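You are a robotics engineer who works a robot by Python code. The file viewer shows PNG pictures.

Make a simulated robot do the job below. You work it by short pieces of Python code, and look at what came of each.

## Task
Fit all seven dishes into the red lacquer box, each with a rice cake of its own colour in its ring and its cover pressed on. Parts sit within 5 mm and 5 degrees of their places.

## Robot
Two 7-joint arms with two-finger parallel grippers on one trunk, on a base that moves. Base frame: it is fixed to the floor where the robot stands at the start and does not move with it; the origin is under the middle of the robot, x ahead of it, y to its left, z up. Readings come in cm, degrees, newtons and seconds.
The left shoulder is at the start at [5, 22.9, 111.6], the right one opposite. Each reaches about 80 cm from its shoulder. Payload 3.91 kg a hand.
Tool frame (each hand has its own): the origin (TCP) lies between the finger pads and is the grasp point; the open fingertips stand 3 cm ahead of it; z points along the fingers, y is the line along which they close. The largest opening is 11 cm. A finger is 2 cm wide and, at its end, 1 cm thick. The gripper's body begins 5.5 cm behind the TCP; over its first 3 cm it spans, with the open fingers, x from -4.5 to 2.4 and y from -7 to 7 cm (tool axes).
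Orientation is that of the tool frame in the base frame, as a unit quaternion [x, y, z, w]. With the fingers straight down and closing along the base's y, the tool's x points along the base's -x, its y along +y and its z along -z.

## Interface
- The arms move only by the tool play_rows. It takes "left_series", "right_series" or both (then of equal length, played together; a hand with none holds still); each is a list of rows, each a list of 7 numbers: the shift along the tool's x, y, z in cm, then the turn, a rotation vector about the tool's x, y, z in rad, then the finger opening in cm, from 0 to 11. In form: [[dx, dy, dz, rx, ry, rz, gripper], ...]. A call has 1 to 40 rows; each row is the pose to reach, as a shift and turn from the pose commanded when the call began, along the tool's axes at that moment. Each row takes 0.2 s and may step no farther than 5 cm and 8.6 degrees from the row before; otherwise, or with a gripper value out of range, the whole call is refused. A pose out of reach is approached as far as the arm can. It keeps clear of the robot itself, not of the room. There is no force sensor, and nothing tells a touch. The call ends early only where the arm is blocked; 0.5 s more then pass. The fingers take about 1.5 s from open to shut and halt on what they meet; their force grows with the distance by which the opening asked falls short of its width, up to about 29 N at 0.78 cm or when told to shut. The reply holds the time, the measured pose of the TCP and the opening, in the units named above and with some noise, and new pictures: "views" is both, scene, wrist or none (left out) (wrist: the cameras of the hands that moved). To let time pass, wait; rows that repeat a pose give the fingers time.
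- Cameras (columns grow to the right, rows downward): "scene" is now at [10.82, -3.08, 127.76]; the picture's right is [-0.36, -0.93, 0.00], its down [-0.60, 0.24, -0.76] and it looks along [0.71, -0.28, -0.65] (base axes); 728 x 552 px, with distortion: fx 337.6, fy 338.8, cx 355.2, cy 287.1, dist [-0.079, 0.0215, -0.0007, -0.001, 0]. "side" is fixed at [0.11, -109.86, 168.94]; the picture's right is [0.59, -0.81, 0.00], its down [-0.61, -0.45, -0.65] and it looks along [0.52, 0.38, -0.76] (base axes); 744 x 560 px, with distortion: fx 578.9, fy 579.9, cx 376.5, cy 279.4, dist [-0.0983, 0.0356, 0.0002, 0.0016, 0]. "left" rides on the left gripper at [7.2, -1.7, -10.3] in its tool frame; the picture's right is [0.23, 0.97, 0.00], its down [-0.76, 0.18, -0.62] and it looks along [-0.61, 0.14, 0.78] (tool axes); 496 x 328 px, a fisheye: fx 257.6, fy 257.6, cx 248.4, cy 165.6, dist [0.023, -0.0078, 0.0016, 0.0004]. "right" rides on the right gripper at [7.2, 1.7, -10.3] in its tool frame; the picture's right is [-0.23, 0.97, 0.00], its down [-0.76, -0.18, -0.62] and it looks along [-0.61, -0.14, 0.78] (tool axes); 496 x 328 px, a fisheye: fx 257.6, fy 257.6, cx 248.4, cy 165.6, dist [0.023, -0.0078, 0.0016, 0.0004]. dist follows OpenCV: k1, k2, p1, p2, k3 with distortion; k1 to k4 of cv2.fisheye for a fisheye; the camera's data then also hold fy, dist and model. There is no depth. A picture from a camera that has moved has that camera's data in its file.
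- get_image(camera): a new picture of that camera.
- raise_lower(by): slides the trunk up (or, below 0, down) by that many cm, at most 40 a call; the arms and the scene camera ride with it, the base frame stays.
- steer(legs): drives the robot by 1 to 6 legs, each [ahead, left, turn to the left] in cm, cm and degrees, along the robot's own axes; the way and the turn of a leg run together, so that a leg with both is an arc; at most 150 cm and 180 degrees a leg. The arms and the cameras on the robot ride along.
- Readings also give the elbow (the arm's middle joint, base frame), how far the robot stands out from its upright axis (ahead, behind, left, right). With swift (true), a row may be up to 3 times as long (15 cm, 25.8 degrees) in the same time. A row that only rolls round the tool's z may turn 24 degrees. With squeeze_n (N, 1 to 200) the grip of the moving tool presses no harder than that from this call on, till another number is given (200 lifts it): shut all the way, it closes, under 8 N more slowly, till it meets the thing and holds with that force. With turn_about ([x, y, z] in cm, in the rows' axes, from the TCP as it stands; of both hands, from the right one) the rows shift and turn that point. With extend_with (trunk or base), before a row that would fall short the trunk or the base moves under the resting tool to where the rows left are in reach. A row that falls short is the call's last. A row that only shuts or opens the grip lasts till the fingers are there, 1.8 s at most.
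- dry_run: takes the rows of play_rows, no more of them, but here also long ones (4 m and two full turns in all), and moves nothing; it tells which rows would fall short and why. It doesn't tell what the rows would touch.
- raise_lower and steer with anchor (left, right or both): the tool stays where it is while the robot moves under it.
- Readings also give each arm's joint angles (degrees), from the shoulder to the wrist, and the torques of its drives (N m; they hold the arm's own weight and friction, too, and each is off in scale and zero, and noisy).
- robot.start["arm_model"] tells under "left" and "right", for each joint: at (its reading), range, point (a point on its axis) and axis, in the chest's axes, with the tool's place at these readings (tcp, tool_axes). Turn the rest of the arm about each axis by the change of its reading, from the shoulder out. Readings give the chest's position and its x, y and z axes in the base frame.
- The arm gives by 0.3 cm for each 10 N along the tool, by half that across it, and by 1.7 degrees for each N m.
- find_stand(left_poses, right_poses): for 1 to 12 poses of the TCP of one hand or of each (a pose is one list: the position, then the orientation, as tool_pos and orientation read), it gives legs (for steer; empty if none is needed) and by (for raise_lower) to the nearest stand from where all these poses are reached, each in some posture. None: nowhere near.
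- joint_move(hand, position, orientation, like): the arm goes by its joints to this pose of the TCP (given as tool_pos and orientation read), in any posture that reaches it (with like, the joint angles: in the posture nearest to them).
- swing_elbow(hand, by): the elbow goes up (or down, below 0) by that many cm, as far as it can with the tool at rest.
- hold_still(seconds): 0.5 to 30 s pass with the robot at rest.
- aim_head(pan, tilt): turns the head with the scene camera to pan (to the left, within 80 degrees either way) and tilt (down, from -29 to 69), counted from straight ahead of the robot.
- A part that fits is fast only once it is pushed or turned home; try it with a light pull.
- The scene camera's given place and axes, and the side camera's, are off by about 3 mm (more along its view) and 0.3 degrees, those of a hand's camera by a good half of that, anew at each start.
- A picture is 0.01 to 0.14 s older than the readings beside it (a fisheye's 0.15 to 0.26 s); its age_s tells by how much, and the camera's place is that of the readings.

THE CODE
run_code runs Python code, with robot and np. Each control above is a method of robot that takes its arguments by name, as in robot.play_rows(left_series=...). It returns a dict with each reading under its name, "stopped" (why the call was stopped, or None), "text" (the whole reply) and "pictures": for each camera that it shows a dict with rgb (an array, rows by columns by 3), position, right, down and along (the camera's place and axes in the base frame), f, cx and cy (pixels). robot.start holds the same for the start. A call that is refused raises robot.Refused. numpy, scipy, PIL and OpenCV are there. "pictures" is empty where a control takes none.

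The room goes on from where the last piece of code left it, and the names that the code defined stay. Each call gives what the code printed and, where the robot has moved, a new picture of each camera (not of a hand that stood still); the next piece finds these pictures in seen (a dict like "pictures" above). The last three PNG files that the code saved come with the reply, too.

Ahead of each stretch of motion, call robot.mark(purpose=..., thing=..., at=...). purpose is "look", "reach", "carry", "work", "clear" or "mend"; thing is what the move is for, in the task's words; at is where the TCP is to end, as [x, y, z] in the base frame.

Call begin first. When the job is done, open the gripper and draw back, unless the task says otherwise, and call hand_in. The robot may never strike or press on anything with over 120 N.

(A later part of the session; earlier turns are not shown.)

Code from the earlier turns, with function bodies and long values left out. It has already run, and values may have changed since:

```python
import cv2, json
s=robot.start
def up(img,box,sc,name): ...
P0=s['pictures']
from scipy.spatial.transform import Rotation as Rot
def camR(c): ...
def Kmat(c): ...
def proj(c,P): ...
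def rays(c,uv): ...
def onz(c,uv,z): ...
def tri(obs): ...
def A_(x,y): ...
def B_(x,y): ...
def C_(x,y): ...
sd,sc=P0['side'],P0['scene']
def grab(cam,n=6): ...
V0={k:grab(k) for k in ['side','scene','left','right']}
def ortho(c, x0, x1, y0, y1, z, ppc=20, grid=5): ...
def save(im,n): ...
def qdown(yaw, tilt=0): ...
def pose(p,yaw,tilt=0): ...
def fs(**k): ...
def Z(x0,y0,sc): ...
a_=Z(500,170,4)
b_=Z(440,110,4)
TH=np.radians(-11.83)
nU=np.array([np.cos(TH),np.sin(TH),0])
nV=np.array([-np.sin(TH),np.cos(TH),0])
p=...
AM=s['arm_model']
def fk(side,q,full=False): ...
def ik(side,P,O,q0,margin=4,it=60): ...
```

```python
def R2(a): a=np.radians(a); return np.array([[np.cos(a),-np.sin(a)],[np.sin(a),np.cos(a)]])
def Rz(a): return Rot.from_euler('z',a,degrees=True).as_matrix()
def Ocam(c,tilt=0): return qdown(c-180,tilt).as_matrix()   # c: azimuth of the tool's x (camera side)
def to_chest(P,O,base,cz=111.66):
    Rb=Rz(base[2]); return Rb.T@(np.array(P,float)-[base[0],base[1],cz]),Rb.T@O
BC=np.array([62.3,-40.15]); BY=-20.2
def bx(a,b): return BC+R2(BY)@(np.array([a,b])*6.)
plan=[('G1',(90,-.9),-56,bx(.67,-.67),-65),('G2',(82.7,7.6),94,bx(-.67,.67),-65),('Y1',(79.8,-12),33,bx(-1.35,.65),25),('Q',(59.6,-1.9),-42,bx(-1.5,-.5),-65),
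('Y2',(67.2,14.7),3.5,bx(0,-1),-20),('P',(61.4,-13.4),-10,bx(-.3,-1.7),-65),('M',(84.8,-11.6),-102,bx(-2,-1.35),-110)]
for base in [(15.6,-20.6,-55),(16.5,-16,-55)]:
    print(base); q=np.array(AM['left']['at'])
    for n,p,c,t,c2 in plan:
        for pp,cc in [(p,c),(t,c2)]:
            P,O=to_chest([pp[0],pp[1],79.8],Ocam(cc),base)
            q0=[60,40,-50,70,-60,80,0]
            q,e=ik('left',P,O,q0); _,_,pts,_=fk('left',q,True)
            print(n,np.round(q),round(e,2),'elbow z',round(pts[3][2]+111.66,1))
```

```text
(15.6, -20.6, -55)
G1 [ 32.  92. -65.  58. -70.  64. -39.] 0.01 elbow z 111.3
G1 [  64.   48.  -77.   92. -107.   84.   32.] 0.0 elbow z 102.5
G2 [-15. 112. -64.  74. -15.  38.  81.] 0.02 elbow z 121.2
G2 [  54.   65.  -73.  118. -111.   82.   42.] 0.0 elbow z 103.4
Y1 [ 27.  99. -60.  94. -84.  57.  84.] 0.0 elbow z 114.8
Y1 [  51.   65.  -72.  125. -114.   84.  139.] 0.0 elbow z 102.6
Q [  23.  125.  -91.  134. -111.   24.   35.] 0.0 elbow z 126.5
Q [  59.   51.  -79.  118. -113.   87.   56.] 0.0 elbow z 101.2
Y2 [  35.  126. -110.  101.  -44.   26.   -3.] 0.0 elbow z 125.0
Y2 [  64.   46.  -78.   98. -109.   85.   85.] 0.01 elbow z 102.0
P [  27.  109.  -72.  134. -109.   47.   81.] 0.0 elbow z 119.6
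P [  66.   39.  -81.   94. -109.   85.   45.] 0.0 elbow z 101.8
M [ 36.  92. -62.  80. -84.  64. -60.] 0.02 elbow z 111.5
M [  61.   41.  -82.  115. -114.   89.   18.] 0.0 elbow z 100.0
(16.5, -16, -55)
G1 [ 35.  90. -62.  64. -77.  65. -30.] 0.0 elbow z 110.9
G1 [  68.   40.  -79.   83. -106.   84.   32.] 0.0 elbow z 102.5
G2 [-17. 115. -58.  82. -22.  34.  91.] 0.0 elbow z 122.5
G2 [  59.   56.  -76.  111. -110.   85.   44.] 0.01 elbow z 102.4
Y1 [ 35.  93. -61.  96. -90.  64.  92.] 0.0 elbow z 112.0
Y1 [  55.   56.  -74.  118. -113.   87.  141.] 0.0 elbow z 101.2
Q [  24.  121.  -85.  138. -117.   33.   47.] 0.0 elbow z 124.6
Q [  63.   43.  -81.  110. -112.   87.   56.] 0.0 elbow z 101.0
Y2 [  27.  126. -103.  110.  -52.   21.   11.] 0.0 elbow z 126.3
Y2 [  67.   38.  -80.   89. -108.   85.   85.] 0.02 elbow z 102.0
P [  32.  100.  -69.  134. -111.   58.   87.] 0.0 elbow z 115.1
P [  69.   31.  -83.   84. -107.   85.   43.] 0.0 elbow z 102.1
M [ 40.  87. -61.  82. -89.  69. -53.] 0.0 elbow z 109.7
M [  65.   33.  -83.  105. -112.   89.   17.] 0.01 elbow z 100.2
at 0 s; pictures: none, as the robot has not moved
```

```python
LOG=[]
def arcleg(cur,goal):
    d=R2(-cur[2])@(np.array(goal[:2])-np.array(cur[:2])); th=goal[2]-cur[2]
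    k=1 if abs(th)<1e-3 else np.radians(th/2)/np.sin(np.radians(th/2))
    v=k*R2(-th/2)@d
    return [float(v[0]),float(v[1]),float(th)]
leg=arcleg((0,0,0),(14.8,-24.4,-48)); print(leg)
robot.mark(purpose='reach',thing='dishes (stand at the counter)',at=[37.2,-59.5,103.4])
r=robot.steer(legs=[leg]); print(r['text']); LOG.append(r)
V1={'scene':grab('scene'),'left':grab('left')}
robot.mark(purpose='look',thing='red lacquer box',at=[float(x) for x in r['left_tool_pos']])
r=robot.aim_head(pan=40,tilt=50); print(r['text']); LOG.append(r)
V2={'scene':grab('scene'),'side':grab('side')}
save(V1['scene']['rgb'],'a.png')
```

```text
[24.1447498200964, -16.75654198192895, -48.0]
time: 2.6
left_tool_pos: [37.2, -59.02, 103.42]
left_orientation: [0.406, 0.914, 0.0, 0.0]
left_finger_gap: 11.0
left_joint angles: [101.2, 2.7, -83.5, 84.1, -79.5, 98.0, -97.2]
left_joint torques: [12.63, 1.25, 5.98, -0.71, 0.01, -0.03, 0.08]
left_elbow: [54.79, -35.41, 117.83]
right_tool_pos: [5.42, -71.14, 106.76]
right_orientation: [0.406, 0.914, 0.0, 0.0]
right_finger_gap: 11.02
right_joint angles: [43.7, 91.4, -13.6, 124.9, -70.7, 113.7, -141.7]
right_joint torques: [4.68, 6.04, 4.09, -1.59, -0.01, 0.03, 0.13]
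right_elbow: [-21.18, -64.73, 112.9]
trunk travel left (down, up): [-33.6, 16.7]
robot x, y, heading: [14.57, -23.99, -48.1]
stands out: [45.5, 29.5, 29.5, 60.1]
chest position: [14.77, -23.86, 111.49]
chest axes: [[0.67, -0.7424, 0.0005], [0.7424, 0.67, -0.0004], [-0.0001, 0.0007, 1.0]]
head pan, tilt: [-21.3, 40.4]
time: 4.3
left_tool_pos: [37.25, -59.01, 103.47]
left_orientation: [0.406, 0.914, 0.0, 0.0]
left_finger_gap: 11.0
left_joint angles: [101.2, 2.7, -83.5, 84.1, -79.5, 98.0, -97.2]
left_joint torques: [12.78, 0.87, 5.85, -1.25, 0.03, 0.11, 0.0]
left_elbow: [55.19, -35.44, 117.82]
right_tool_pos: [5.33, -71.13, 106.73]
right_orientation: [0.407, 0.914, 0.0, 0.0]
right_finger_gap: 11.02
right_joint angles: [43.7, 91.4, -13.6, 124.9, -70.8, 113.7, -141.7]
right_joint torques: [4.57, 6.74, 4.0, -1.76, 0.06, -0.02, 0.08]
right_elbow: [-21.18, -64.73, 112.9]
trunk travel left (down, up): [-33.6, 16.7]
robot x, y, heading: [14.58, -24.03, -48.2]
stands out: [45.6, 29.5, 29.5, 60.1]
chest position: [14.84, -24.03, 111.61]
chest axes: [[0.6698, -0.7426, 0.0], [0.7426, 0.6698, 0.0], [0.0, 0.0, 1.0]]
head pan, tilt: [39.9, 50.0]
at 4 s; pictures: scene, right, left, side, a.png
```

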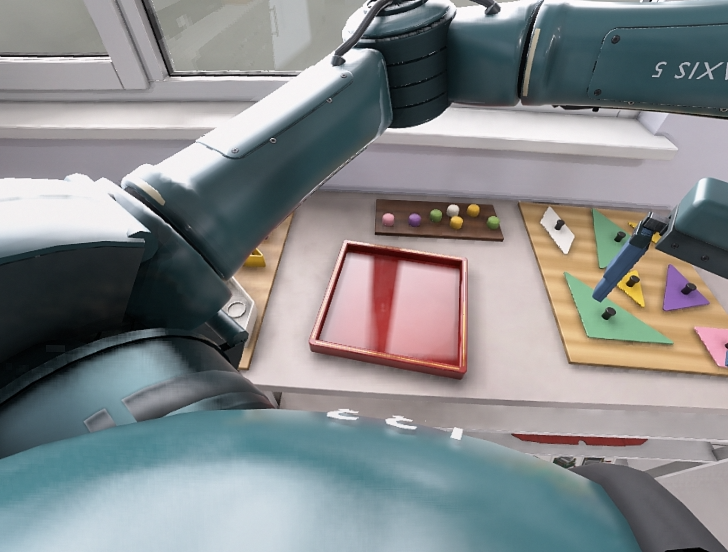

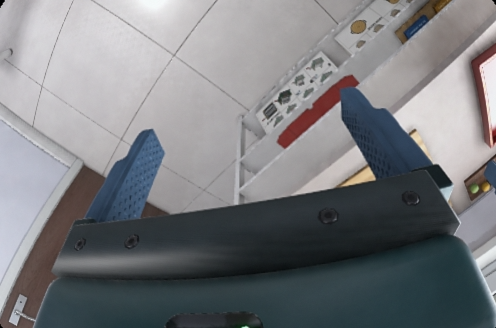

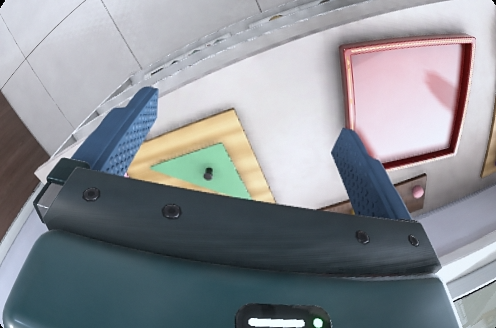

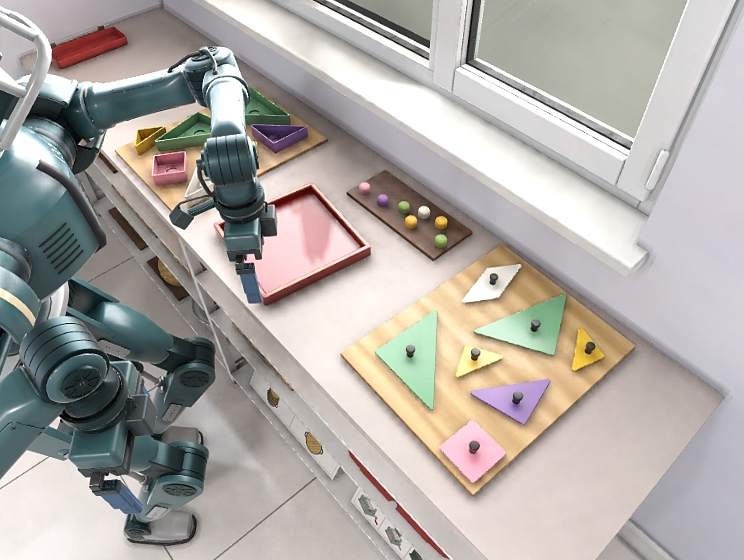

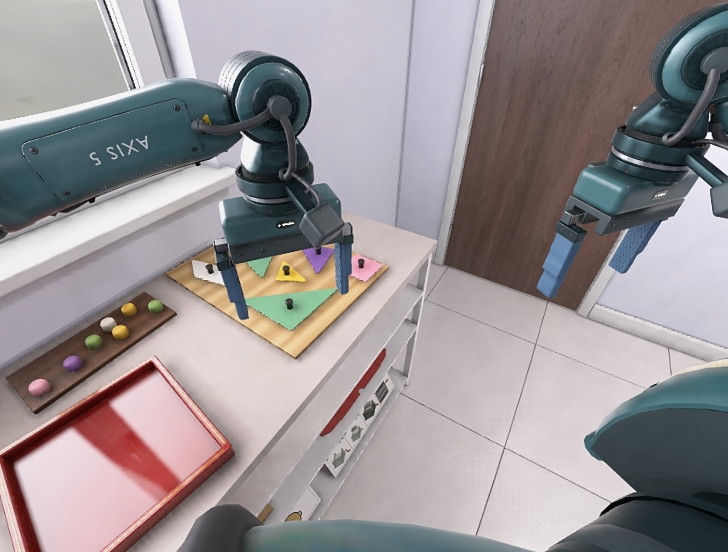

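```python
np.set_printoptions(precision=3,suppress=True,linewidth=160)
def toolfromcam(c,Rm,pm):
    O=camR(c).T@Rm   # Rm rows: right,down,along in tool axes
    return c['position']-O@pm,O
for nm,c,p in [('start',P0['left'],s['left_tool_pos']),('V0',V0['left'],s['left_tool_pos']),('V1',V1['left'],LOG[0]['left_tool_pos']),('seen',seen['left'],LOG[1]['left_tool_pos'])]:
    print(nm,c['position'],c['right'],c['along'],p)
for i in range(3):
    g=robot.get_image(camera='left')['pictures']['left']; print(g['position'],g['right'],g['along'],g['age_s'])
print(LOG[1]['left_orientation'],LOG[1]['left_tool_pos'])
az=np.radians(13.05); el=np.radians(38.5)
RM=np.array([[np.sin(az),np.cos(az),0],[-np.cos(az)*np.cos(el),np.sin(az)*np.cos(el),-np.sin(el)],[-np.cos(az)*np.sin(el),np.sin(az)*np.sin(el),np.cos(el)]]); print(RM)
PM=np.array([7.17,-1.67,-10.27])
for c in [V0['left'],V1['left']]: 
    p,O=toolfromcam(c,RM,PM); print(p,Rot.from_matrix(O).as_euler('xyz',degrees=True))
ct=dict(V1['left']); ct.update(position=PM,right=RM[0],down=RM[1],along=RM[2])
def view(c,box,sc,lines=(),pts=(),name=None,gamma=1):
    x0,y0,x1,y1=box
    im=np.clip(cv2.resize(c['rgb'][y0:y1,x0:x1].astype(np.float32),None,fx=sc,fy=sc,interpolation=cv2.INTER_CUBIC),0,255)
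    im=(255*(im/255)**gamma).astype(np.uint8)
    f=lambda uv:((uv-[x0,y0]+.5)*sc-.5)
    for L in lines:
        col=(255,255,0)
        if isinstance(L,tuple): L,col=L
        L=np.array(L,float)
        P=np.concatenate([np.linspace(L[i],L[i+1],12) for i in range(len(L)-1)])
        cv2.polylines(im,[np.round(np.clip(f(proj(c,P)),-5000,5000)*16).astype(np.int32)],False,col,1,cv2.LINE_AA,4)
    for p in pts:
        col=(255,0,0)
        if isinstance(p,tuple) and len(p)==2 and hasattr(p[1],'__len__'): p,col=p
        cv2.circle(im,tuple(np.round(f(np.array(p))*16).astype(int).tolist()),24,col,-1,cv2.LINE_AA,4)
    if name: save(im,name)
    return im
def fingerlines(g):
    L=[]
    for sg in (-1,1):
        y=sg*g/2
        L+=[[[1,y,-3],[1,y,3],[-1,y,3],[-1,y,-3]],[[1,y,3],[1,y+sg,3],[1,y+sg,1]]]
    return L
a=view(ct,(70,70,190,190),6,fingerlines(11),gamma=.7); b=view(ct,(310,110,430,230),6,fingerlines(11),gamma=.7)
save(np.hstack([a,b]),'a.png')
view(V2['scene'],(295,225,485,390),6,name='b.png')
view(V1['left'],(325,20,490,185),6,name='c.png');
```

```text
start [ 33.92  -8.53 113.68] [-0.226  0.974  0.   ] [ 0.606  0.141 -0.783] [41.07, -6.85, 103.39]
V0 [ 33.92  -8.53 113.68] [-0.226  0.974  0.   ] [ 0.606  0.141 -0.783] [41.07, -6.85, 103.39]
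V1 [ 31.26 -54.73 113.62] [0.572 0.821 0.   ] [ 0.512 -0.356 -0.782] [37.2, -59.02, 103.42]
seen [ 31.25 -54.95 113.79] [0.571 0.821 0.002] [ 0.512 -0.354 -0.782] [37.25, -59.01, 103.47]
[ 31.25 -54.95 113.79] [0.571 0.821 0.002] [ 0.512 -0.354 -0.782] 0.19
[ 31.25 -54.95 113.79] [0.571 0.821 0.002] [ 0.512 -0.354 -0.782] 0.19
[ 31.25 -54.95 113.79] [0.571 0.821 0.002] [ 0.512 -0.354 -0.782] 0.19
[0.406, 0.914, 0.0, 0.0] [37.25, -59.01, 103.47]
[[ 0.226  0.974  0.   ]
 [-0.762  0.177 -0.623]
 [-0.606  0.141  0.783]]
[ 41.089  -6.857 103.41 ] [179.983  -0.003 179.999]
[ 37.318 -58.938 103.36 ] [179.966   0.072 132.081]
at 4 s; pictures: a.png, b.png, c.png
```

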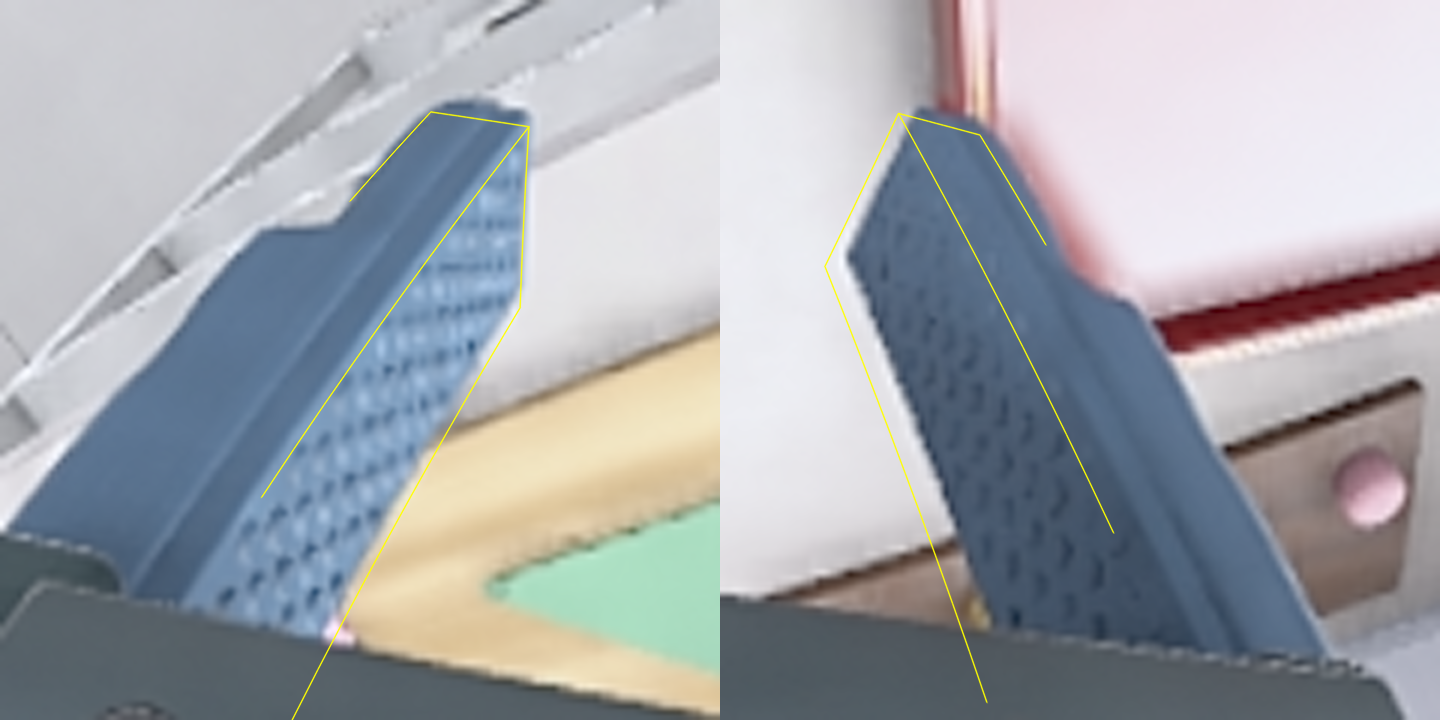

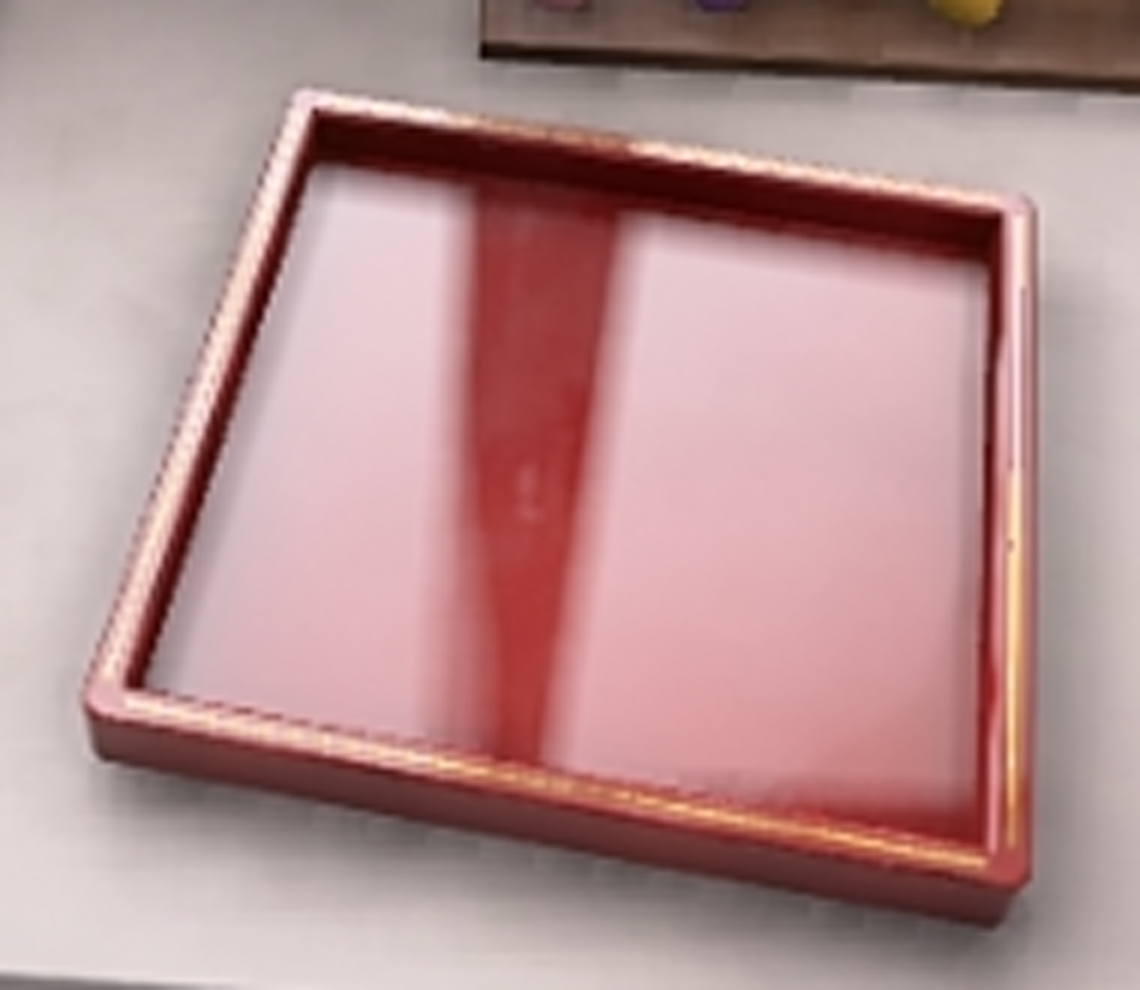

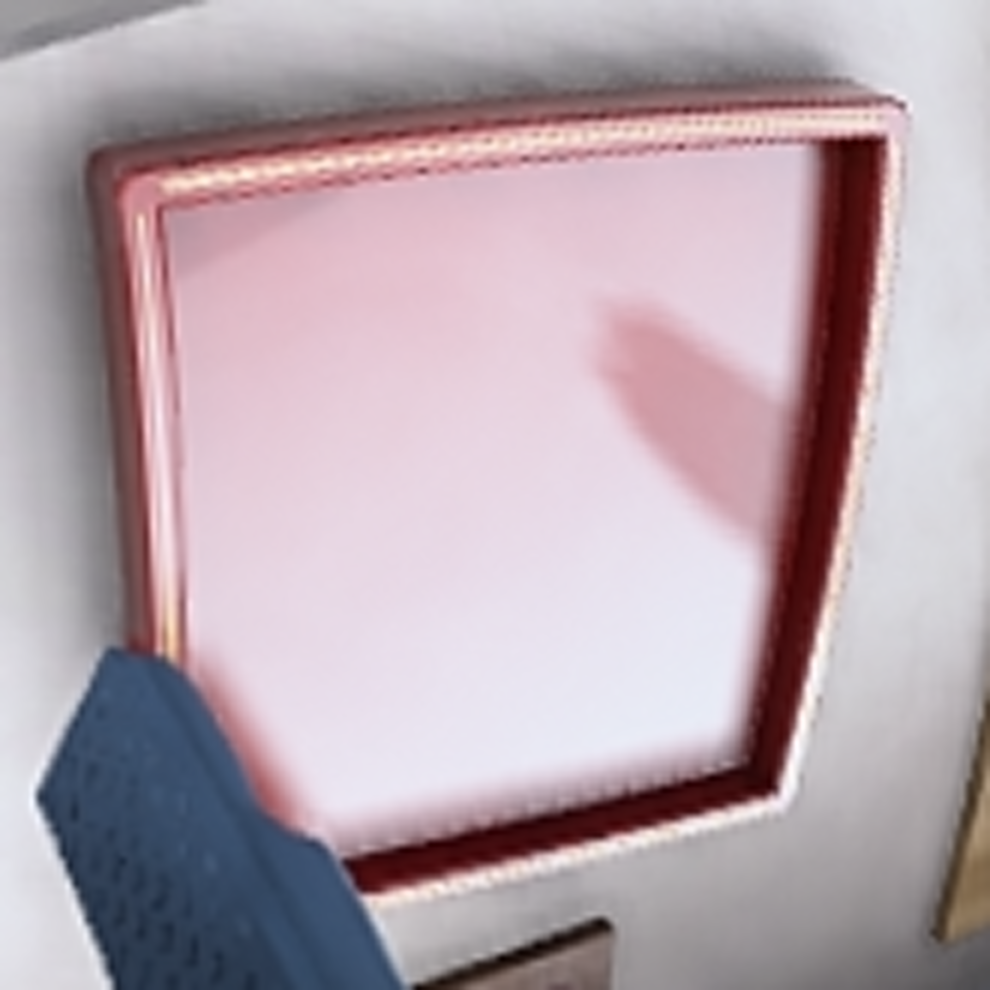

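```python
from scipy.spatial.transform import Slerp
from scipy.interpolate import CubicSpline
def rpose(r): return np.array(r['left_tool_pos'],float),Rot.from_quat(r['left_orientation']).as_matrix()
CMD=dict(P=np.array([37.23,-59.01,103.44]),c=180-47.95,t=0.,g=11.)
def makerows(wps,vmax=4.2,wmax=8.0,ease=2.5,blend=2.0):
    """wps: list of (P,c,tilt,gap); corners are rounded, speed eased at both ends"""
    K=np.array([np.r_[CMD['P'],CMD['c'],CMD['t'],CMD['g']]]+[np.r_[w[0],w[1],w[2],w[3]] for w in wps],float)
    vm=vmax if hasattr(vmax,'__len__') else [vmax]*len(wps)
    d=np.diff(K,axis=0)
    T=np.maximum(np.maximum(np.linalg.norm(d[:,:3],axis=1)/np.array(vm),np.hypot(d[:,3],d[:,4])/wmax),0.3)
    tt=np.r_[0,np.cumsum(T)]
    n=int(np.ceil(tt[-1]+ease-1e-6)); k=tt[-1]/(n-ease)
    out=[]
    for i in range(1,n+1):   # moving average of the piecewise linear path
        u=np.clip((i-np.linspace(0,ease,41))*k,0,tt[-1])
        out.append([np.interp(u,tt,K[:,j]).mean() for j in range(6)])
    out=np.array(out); out[-1]=K[-1]
    return out
def torows(S):
    O0=Ocam(CMD['c'],CMD['t']); rows=[]
    for v in S:
        rows.append([float(x) for x in np.r_[O0.T@(v[:3]-CMD['P']),Rot.from_matrix(O0.T@Ocam(v[3],v[4])).as_rotvec(),np.clip(v[5],0,11)]])
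    return rows
def play(S,quiet=False,**kw):
    S=np.array(S,float)
    for i in range(0,len(S),40):
        part=S[i:i+40]
        r=robot.play_rows(left_series=torows(part),views='none',**kw); LOG.append(r)
        v=part[-1]; CMD.update(P=v[:3].copy(),c=float(v[3]),t=float(v[4]),g=float(v[5]))
        P,O=rpose(r); e=Rot.from_matrix(O@Ocam(CMD['c'],CMD['t']).T).as_rotvec(degrees=True)
        if not quiet: print('t',r['time'],'P',P,'err',P-CMD['P'],'rot',e,'gap',r['left_finger_gap'],'q',r['left_joint angles'],'elb',r['left_elbow'][2],'cz',r['chest position'][2])
        if r['stopped']: print('STOPPED',r['stopped'],r['text']); raise RuntimeError('stopped')
    return r
def go(wps,**kw):
    pk={k:kw.pop(k) for k in list(kw) if k in('squeeze_n','quiet')}
    return play(makerows(wps,**kw),**pk)
def dry(wps,**kw):
    S=makerows(wps,**kw); 
    if len(S)>40: S=S[np.unique(np.linspace(0,len(S)-1,40).round().astype(int))]
    return robot.dry_run(left_series=torows(S))['text']
VIEWS={}
def shot(name,cam='left',n=4):
    c=grab(cam,n); c['kind']=cam; c['name']=name
    r=LOG[-1]; c['tool']=rpose(r); c['cmd']=(CMD['P'].copy(),Ocam(CMD['c'],CMD['t'])); c['gap']=r['left_finger_gap']; c['reading']=r
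    VIEWS[name]=c; return c
w1=([58,-38,97],190,0,2.6); w2=([76,-18,94],255,0,2.6); w3=([89.5,-0.9,87],304,0,2.6)
print(dry([w1,w2,w3,([90,-0.9,79.7],304,0,2.6)]))
robot.mark(purpose='reach',thing='large green dish',at=[90,-0.9,79.8])
go([w1]); shot('w1')
go([w2]); shot('w2')
view(VIEWS['w1'],(0,0,496,260),3,name='a.png'); view(VIEWS['w2'],(0,0,496,260),3,name='b.png');
```

```text
every row is in reach
t 7.0 P [ 58.09 -37.8   97.07] err [0.09 0.2  0.07] rot [-0.238  0.094  0.098] gap 2.6 q [95.3, 57.8, -87.5, 118.7, -84.1, 94.6, -60.9] elb 113.38 cz 111.62
t 9.6 P [ 76.03 -18.05  93.99] err [ 0.03 -0.05 -0.01] rot [-0.252 -0.049 -0.114] gap 2.6 q [88.0, 90.4, -85.6, 102.4, -89.3, 92.1, -44.9] elb 111.61 cz 111.62
at 10 s; pictures: scene, left, side, a.png, b.png
```

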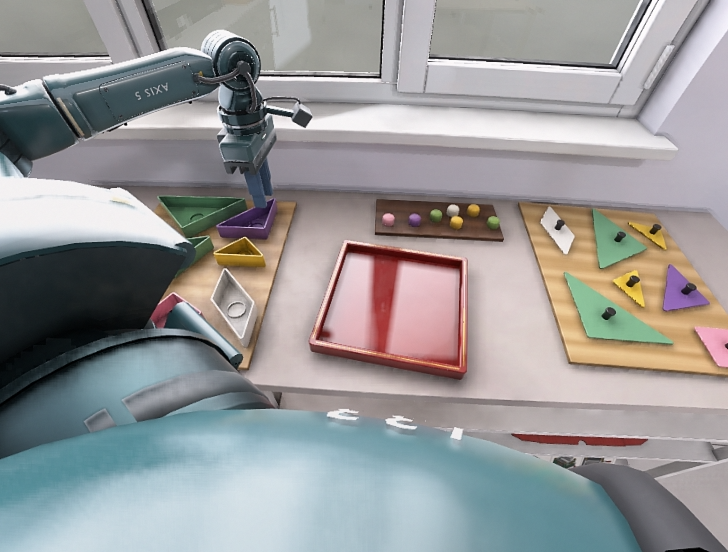

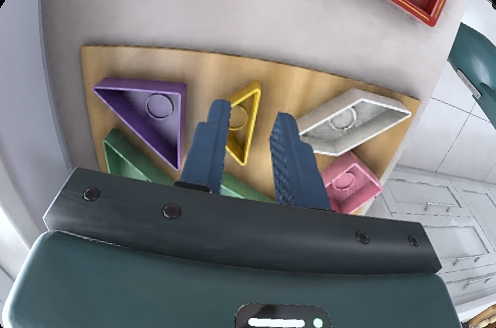

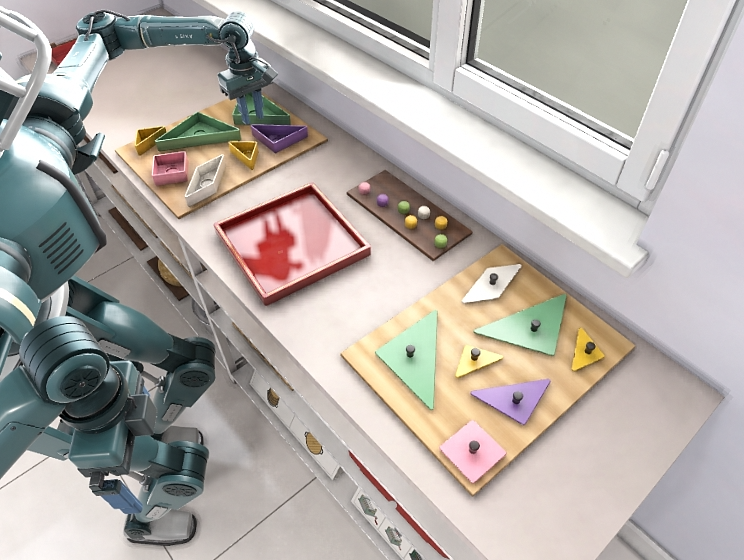

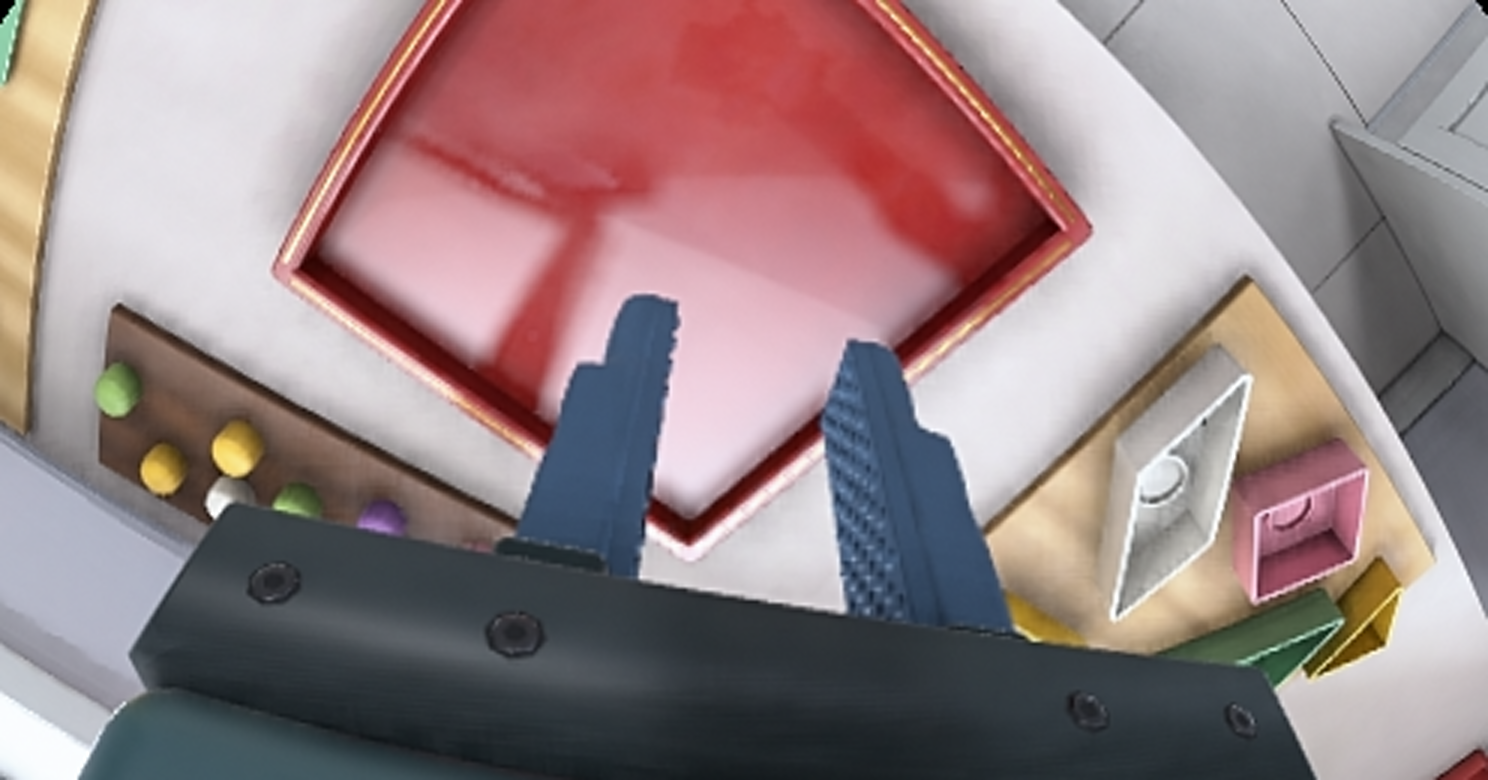

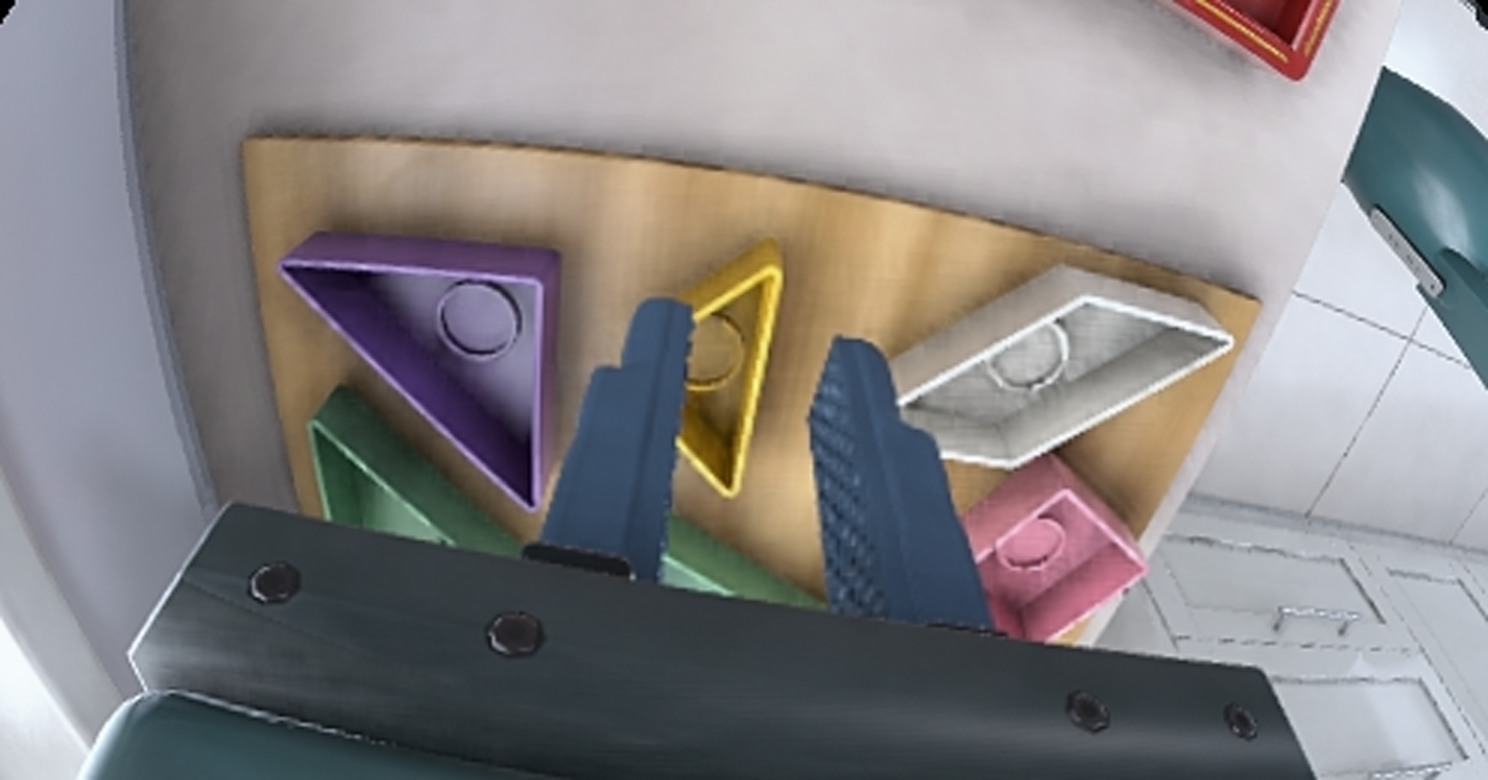

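```python
import time
c2=grab('left',4); c1=VIEWS['w2']
print(c1['position'],c2['position'],c1['age_s'],c2['age_s'],c1['spread'])
g1=c1['rgb'].mean(2).astype(np.float32); g2=c2['rgb'].mean(2).astype(np.float32)
for box in [(80,60,200,160),(290,80,420,160),(200,95,240,180),(265,105,300,190)]:
    x0,y0,x1,y1=box
    W=np.eye(2,3,dtype=np.float32)
    cc,W=cv2.findTransformECC(g1[y0:y1,x0:x1],g2[y0:y1,x0:x1],W,cv2.MOTION_TRANSLATION); print(W[:,2],cc)
a=robot.get_image(camera='left')['pictures']['left']['rgb'].astype(float); b=robot.get_image(camera='left')['pictures']['left']['rgb'].astype(float); print('noise',np.std(a-b))
print(toolfromcam(c2,RM,PM)[0],Rot.from_matrix(toolfromcam(c2,RM,PM)[1]@Ocam(255).T).as_rotvec(degrees=True))
view(c2,(85,65,275,180),7,name='a.png',gamma=.8)
view(VIEWS['w1'],(15,90,195,185),8,name='b.png',gamma=.8);
```

```text
[ 75.91 -25.48 104.25] [ 75.91 -25.48 104.25] 0.185 0.185 [0. 0. 0.]
[-0.  0.] 0.999987744658428
[-0.001 -0.   ] 0.99998858068195
[ 0.002 -0.   ] 0.9999814615291617
[-0.002 -0.006] 0.9999865942927328
noise 1.07976512313054
[ 76.136 -18.144  93.964] [-0.126  0.009  0.117]
at 10 s; pictures: a.png, b.png
```

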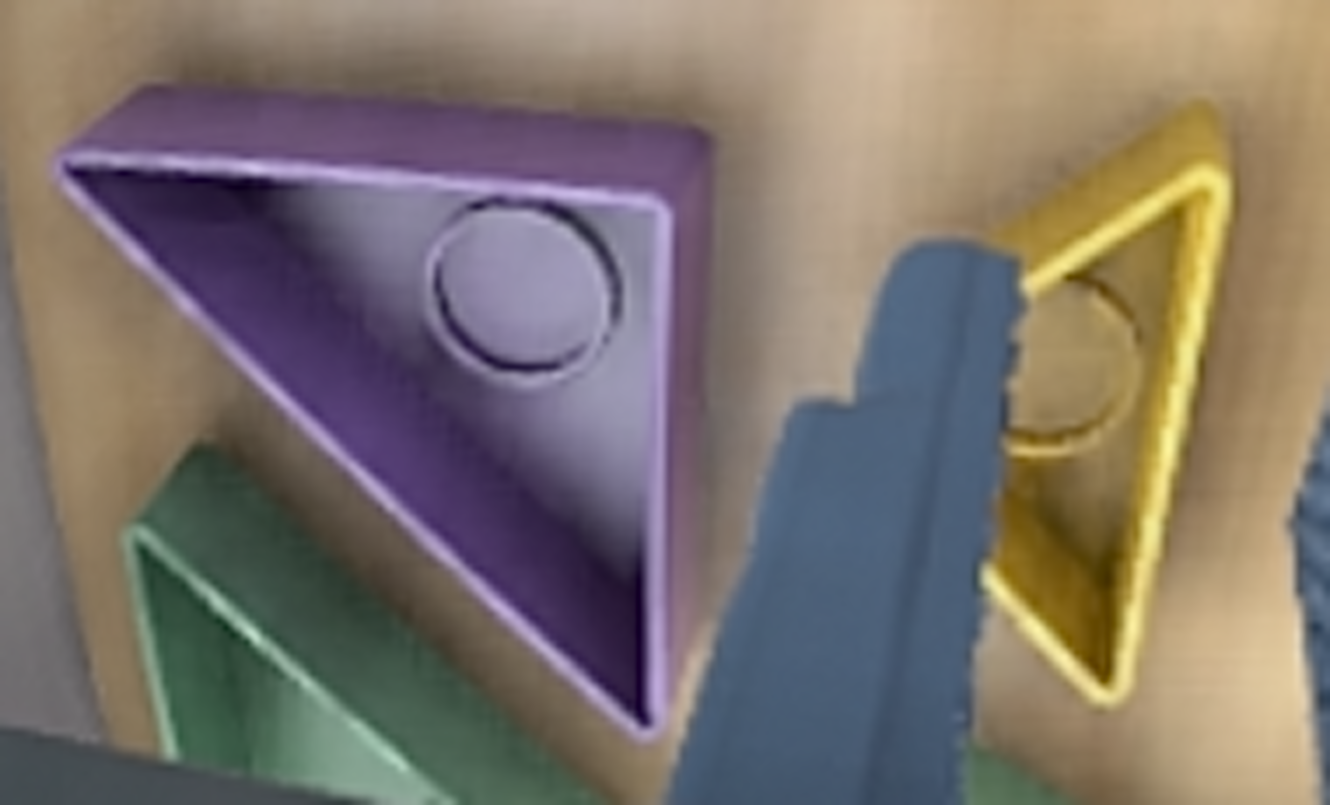

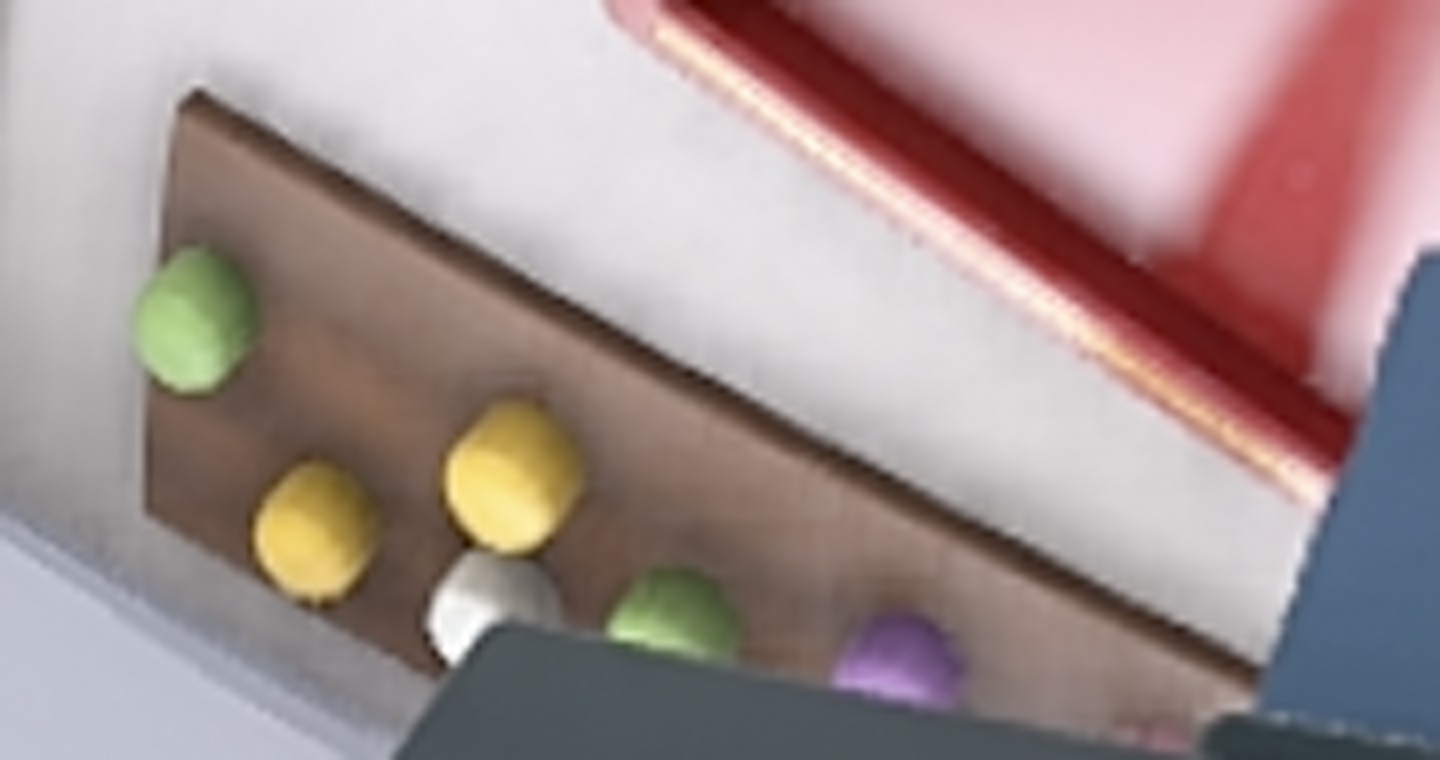

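```python
from scipy.ndimage import map_coordinates, gaussian_filter1d
from scipy.special import erf
from functools import lru_cache
PR={}; PRI={}
def par(n,v,sg): PR[n]=float(v); PRI[n]=(float(v),sg)
class Trk(dict):
    def __getitem__(s_,k): s_.used.add(k); return dict.__getitem__(s_,k)
def rv(v): return cv2.Rodrigues(np.array(v,float))[0]
def six(p,n): return np.array([p[n+'.x'],p[n+'.y'],p[n+'.z']]),rv(np.radians([p[n+'.rx'],p[n+'.ry'],p[n+'.rz']]))
def par6(n,st,sr):
    for a in 'xyz': par(n+'.'+a,0,st); par(n+'.r'+a,0,sr)
for n,st,sr in [('m_side',.3,.3),('m_scene',.3,.3),('m_left',.18,.18)]: par6(n,st,sr)
def addview(c,name,kind,st=None,sr=None,tool=None,gap=None):
    c['name']=name; c['kind']=kind; VIEWS[name]=c
    if tool is not None: c['tool']=tool
    if gap is not None: c['gap']=gap
    c['R0']=camR(c)
    if kind!='side': par6('v_'+name,st or (.05 if kind=='left' else .1),sr or .07)
    return c
def toolpose(v,p):
    t,R=six(p,'v_'+v['name']); return v['tool'][0]+t,R@v['tool'][1]
def campose(v,p):
    t,R=six(p,'m_'+v['kind'])
    if v['kind']=='left':
        P,O=toolpose(v,p); return RM@(O@R).T,P+O@(PM+t)
    Rc=R@v['R0']; pos=v['position']+v['R0'].T@t
    if v['kind']=='scene':
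        t2,R2_=six(p,'v_'+v['name']); Rc=Rc@R2_.T; pos=pos+t2
    return Rc,pos
def cam(v,p=None):
    if isinstance(v,str): v=VIEWS[v]
    R,pos=campose(v,p or PR); c=dict(v); c.update(position=pos,right=R[0],down=R[1],along=R[2]); return c
q2=np.sqrt(2)
def tri_(h):
    r=h/2*(q2-1); return np.array([[h/2-r,0],[-r,h/2],[-r,-h/2]])
IDEAL={'L':tri_(24),'M':tri_(24/q2),'S':tri_(12),'Q':np.array([[1,1],[-1,1],[-1,-1],[1,-1]])*3*q2,'P':np.array([[9,-3],[3,3],[-9,3],[-3,-3.]])}
def insetdirs(V):
    e=np.roll(V,-1,0)-V; e/=np.linalg.norm(e,axis=1)[:,None]; n=np.c_[-e[:,1],e[:,0]]; m=np.roll(n,1,0)
    return (n+m)/(1+(n*m).sum(1))[:,None]
INS={k:insetdirs(v) for k,v in IDEAL.items()}
def poly(sh,d): return IDEAL[sh]+d*INS[sh]
def ring(V,z): V=np.c_[V,np.full(len(V),z)]; return np.stack([V,np.roll(V,-1,0)],1)
SQ=np.array([[1,1],[-1,1],[-1,-1],[1,-1.]])
OBJ={}
def addobj(n,kind,sh,x,y,yaw,zp,sxy=1.,syaw=4.,hand=False):
    OBJ[n]=dict(kind=kind,sh=sh,zp=zp,hand=hand,n=n); par(n+'.x',x,sxy); par(n+'.y',y,sxy); par(n+'.yaw',yaw,syaw)
def objpose(o,p,v=None):
    n=o['n']
    if o['hand']:   # given in an upright frame that rides on the tool: x = tool x, z = up
        P,O=toolpose(v,p); F=O@np.diag([1,-1,-1.])@o.get('Rt',np.eye(3))
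        R=F@rv(np.radians([p[n+'.rx'],p[n+'.ry'],0]))@rv([0,0,np.radians(p[n+'.yaw'])])
        return P+F@np.array([p[n+'.x'],p[n+'.y'],p[n+'.z']]),R
    return np.array([p[n+'.x'],p[n+'.y'],p[o['zp']]]),rv([0,0,np.radians(p[n+'.yaw'])])
def localsegs(o,p):
    k=o['kind']
    if k=='dish':  # origin: at rim height
        d=p['d'+o['sh']]; w=p['wall']
        return np.concatenate([ring(poly(o['sh'],d+w/2),0),ring(poly(o['sh'],d),-p['dishH'])]),['rim','foot']
    if k=='cover': return np.concatenate([ring(poly(o['sh'],p['c'+o['sh']]),0),ring(poly(o['sh'],p['c'+o['sh']]),-p['coverT'])]),['top','foot']
    if k=='box': return np.concatenate([ring(SQ*p['Hg'],p['zg']),ring(SQ*p['Hi'],0),ring(SQ*p['Ho'],0),ring(SQ*p['Ho'],-p['boxH'])]),['gold','inner','outer','foot']
    if k=='board':
        V=SQ*[p[o['n']+'.a'],p[o['n']+'.b']]; return np.concatenate([ring(V,0),ring(V,-p['boardT'])]),['top','foot']
def segs(o,p,v=None):
    S,names=localsegs(o,p); t,R=objpose(o,p,v); return S@R.T+t,names
for k in IDEAL: par('d'+k,.22,.15); par('c'+k,.22,.15)
par('wall',.22,.001); par('dishH',3.7,.3); par('coverT',.3,.1); par('Hg',12.5,.3); par('zg',0,.03); par('Hi',12,.3); par('Ho',13,.3); par('boxH',2.7,.4); par('boardT',.5,.2)
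par('zrim',78.7,.5); par('zcov',75.6,.5); par('zbox',77.2,.5); par('zboard',75,.5)
def fit2d(sh,pts,d=.25):
    V=poly(sh,d); pts=np.array(pts,float); a=V-V.mean(0); b=pts-pts.mean(0)
    yaw=np.degrees(np.arctan2(np.cross(a,b).sum(),(a*b).sum())); t=pts.mean(0)-R2(yaw)@V.mean(0)
    assert np.abs(V@R2(yaw).T+t-pts).max()<1.2,(sh,V@R2(yaw).T+t-pts)
    return t[0],t[1],yaw
D0={'G1':('L',[(87,3.6),(96.1,-9.85),(100.9,12.25)]),'G2':('L',[(82.4,13),(66.25,11.9),(83.35,-3.25)]),'M':('M',[(84,-15.25),(95,-17.1),(86.4,-4.15)]),
'Y1':('S',[(81.9,-10.6),(77.6,-4.75),(75.25,-15.1)]),'Y2':('S',[(67,20.15),(61.9,14.35),(72.5,15)]),'Q':('Q',[(68.15,1.6),(62.25,7),(56.6,.75),(62.6,-4.6)]),'P':('P',[(73,-7.4),(65.5,-5.85),(56.1,-12.3),(63.9,-13.9)])}
for n,(sh,pts) in D0.items(): addobj(n,'dish',sh,*fit2d(sh,pts),'zrim')
ob=lambda L:[(92-r_/18,-62-c_/18) for c_,r_ in L]
C0={'cG1':('L',ob([(198,765),(482,835),(272,482)])),'cG2':('L',ob([(710,410),(626,128),(426,490)])),'cM':('M',ob([(746,710),(742,505),(546,708)])),
'cY2':('S',ob([(436,550),(478,688),(572,515)])),'cY1':('S',ob([(856,308),(735,240),(786,432)])),'cQ':('Q',ob([(746,820),(606,785),(567,930),(708,967)])),'cP':('P',ob([(422,92),(320,190),(325,402),(430,297)]))}
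for n,(sh,pts) in C0.items(): addobj(n,'cover',sh,*fit2d(sh,pts),'zcov')
addobj('box','box',None,62.3,-40.15,-20.2,'zbox')
def addboard(n,pts):
    pts=np.array(pts); c=pts.mean(0); a=(pts[0]-pts[1]+pts[3]-pts[2])/2; b=(pts[0]-pts[3]+pts[1]-pts[2])/2
    addobj(n,'board',None,c[0],c[1],np.degrees(np.arctan2(a[1],a[0])),'zboard'); par(n+'.a',np.linalg.norm(a)/2,1); par(n+'.b',np.linalg.norm(b)/2,1)
addboard('bC',onz(sd,[B_(516,254),B_(33,582),B_(430,1003),B_(916,559)],75)[:,:2])
addboard('bK',onz(sd,[B_(165,31),B_(52,100),B_(311,296),B_(427,216)],75)[:,:2])
addboard('bD',onz(sd,[A_(620,70),(116.5,151),A_(317,590),A_(911,276)],75)[:,:2])
addview(V0['side'],'side0','side'); addview(V0['scene'],'sc0','scene'); addview(V1['scene'],'sc1','scene')
addview(grab('scene'),'sc2','scene')
addview(V0['left'],'l0','left',tool=(np.array([41.08,-6.84,103.4]),Ocam(180)),gap=11)
addview(V1['left'],'l1','left',.12,.12,tool=(np.array([37.23,-59.01,103.44]),Ocam(132.05)),gap=11)
addview(VIEWS['w1'],'w1','left',.12,.15,gap=3.1); addview(VIEWS['w2'],'w2','left',.2,.4)
for n in OBJ: print(n,[round(PR[n+'.'+k],2) for k in ('x','y','yaw')])
def drawobjs(vn,names,box,sc,name=None,gamma=1,pts=(),nring=1):
    v=VIEWS[vn]; c=cam(v); L=[]
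    for n in names:
        S,nm=segs(OBJ[n],PR,v); k=len(S)//len(nm)
        L+=[s_ for s_ in S[:k*(3 if OBJ[n]['kind']=='box' else nring)]]
    return view(c,box,sc,L,pts,name,gamma)
drawobjs('w1',list(D0)+['box','bK','bD','bC'],(0,0,496,260),3,'a.png'); drawobjs('w2',list(D0)+['box','bD'],(0,0,496,260),3,'b.png'); drawobjs('sc2',list(OBJ),(140,180,728,390),2.6,'c.png');
```

```text
G1 [93.77, 2.19, 167.87]
G2 [77.94, 7.91, 48.54]
M [87.94, -12.52, -146.15]
Y1 [78.68, -10.24, -11.31]
Y2 [67.11, 16.94, 93.15]
Q [62.4, 1.19, -42.03]
P [64.62, -9.86, 34.47]
cG1 [52.97, -78.84, 120.75]
cG2 [72.52, -95.44, -118.88]
cM [55.94, -100.12, -134.36]
cY2 [59.75, -89.14, 61.09]
cY1 [73.97, -106.44, -74.76]
cQ [43.36, -98.49, -104.58]
cP [78.38, -82.79, 1.03]
box [62.3, -40.15, -20.2]
bC [63.45, -90.72, -14.16]
bK [86.39, -55.59, -11.18]
bD [78.76, 0.19, -11.15]
at 10 s; pictures: a.png, b.png, c.png
```

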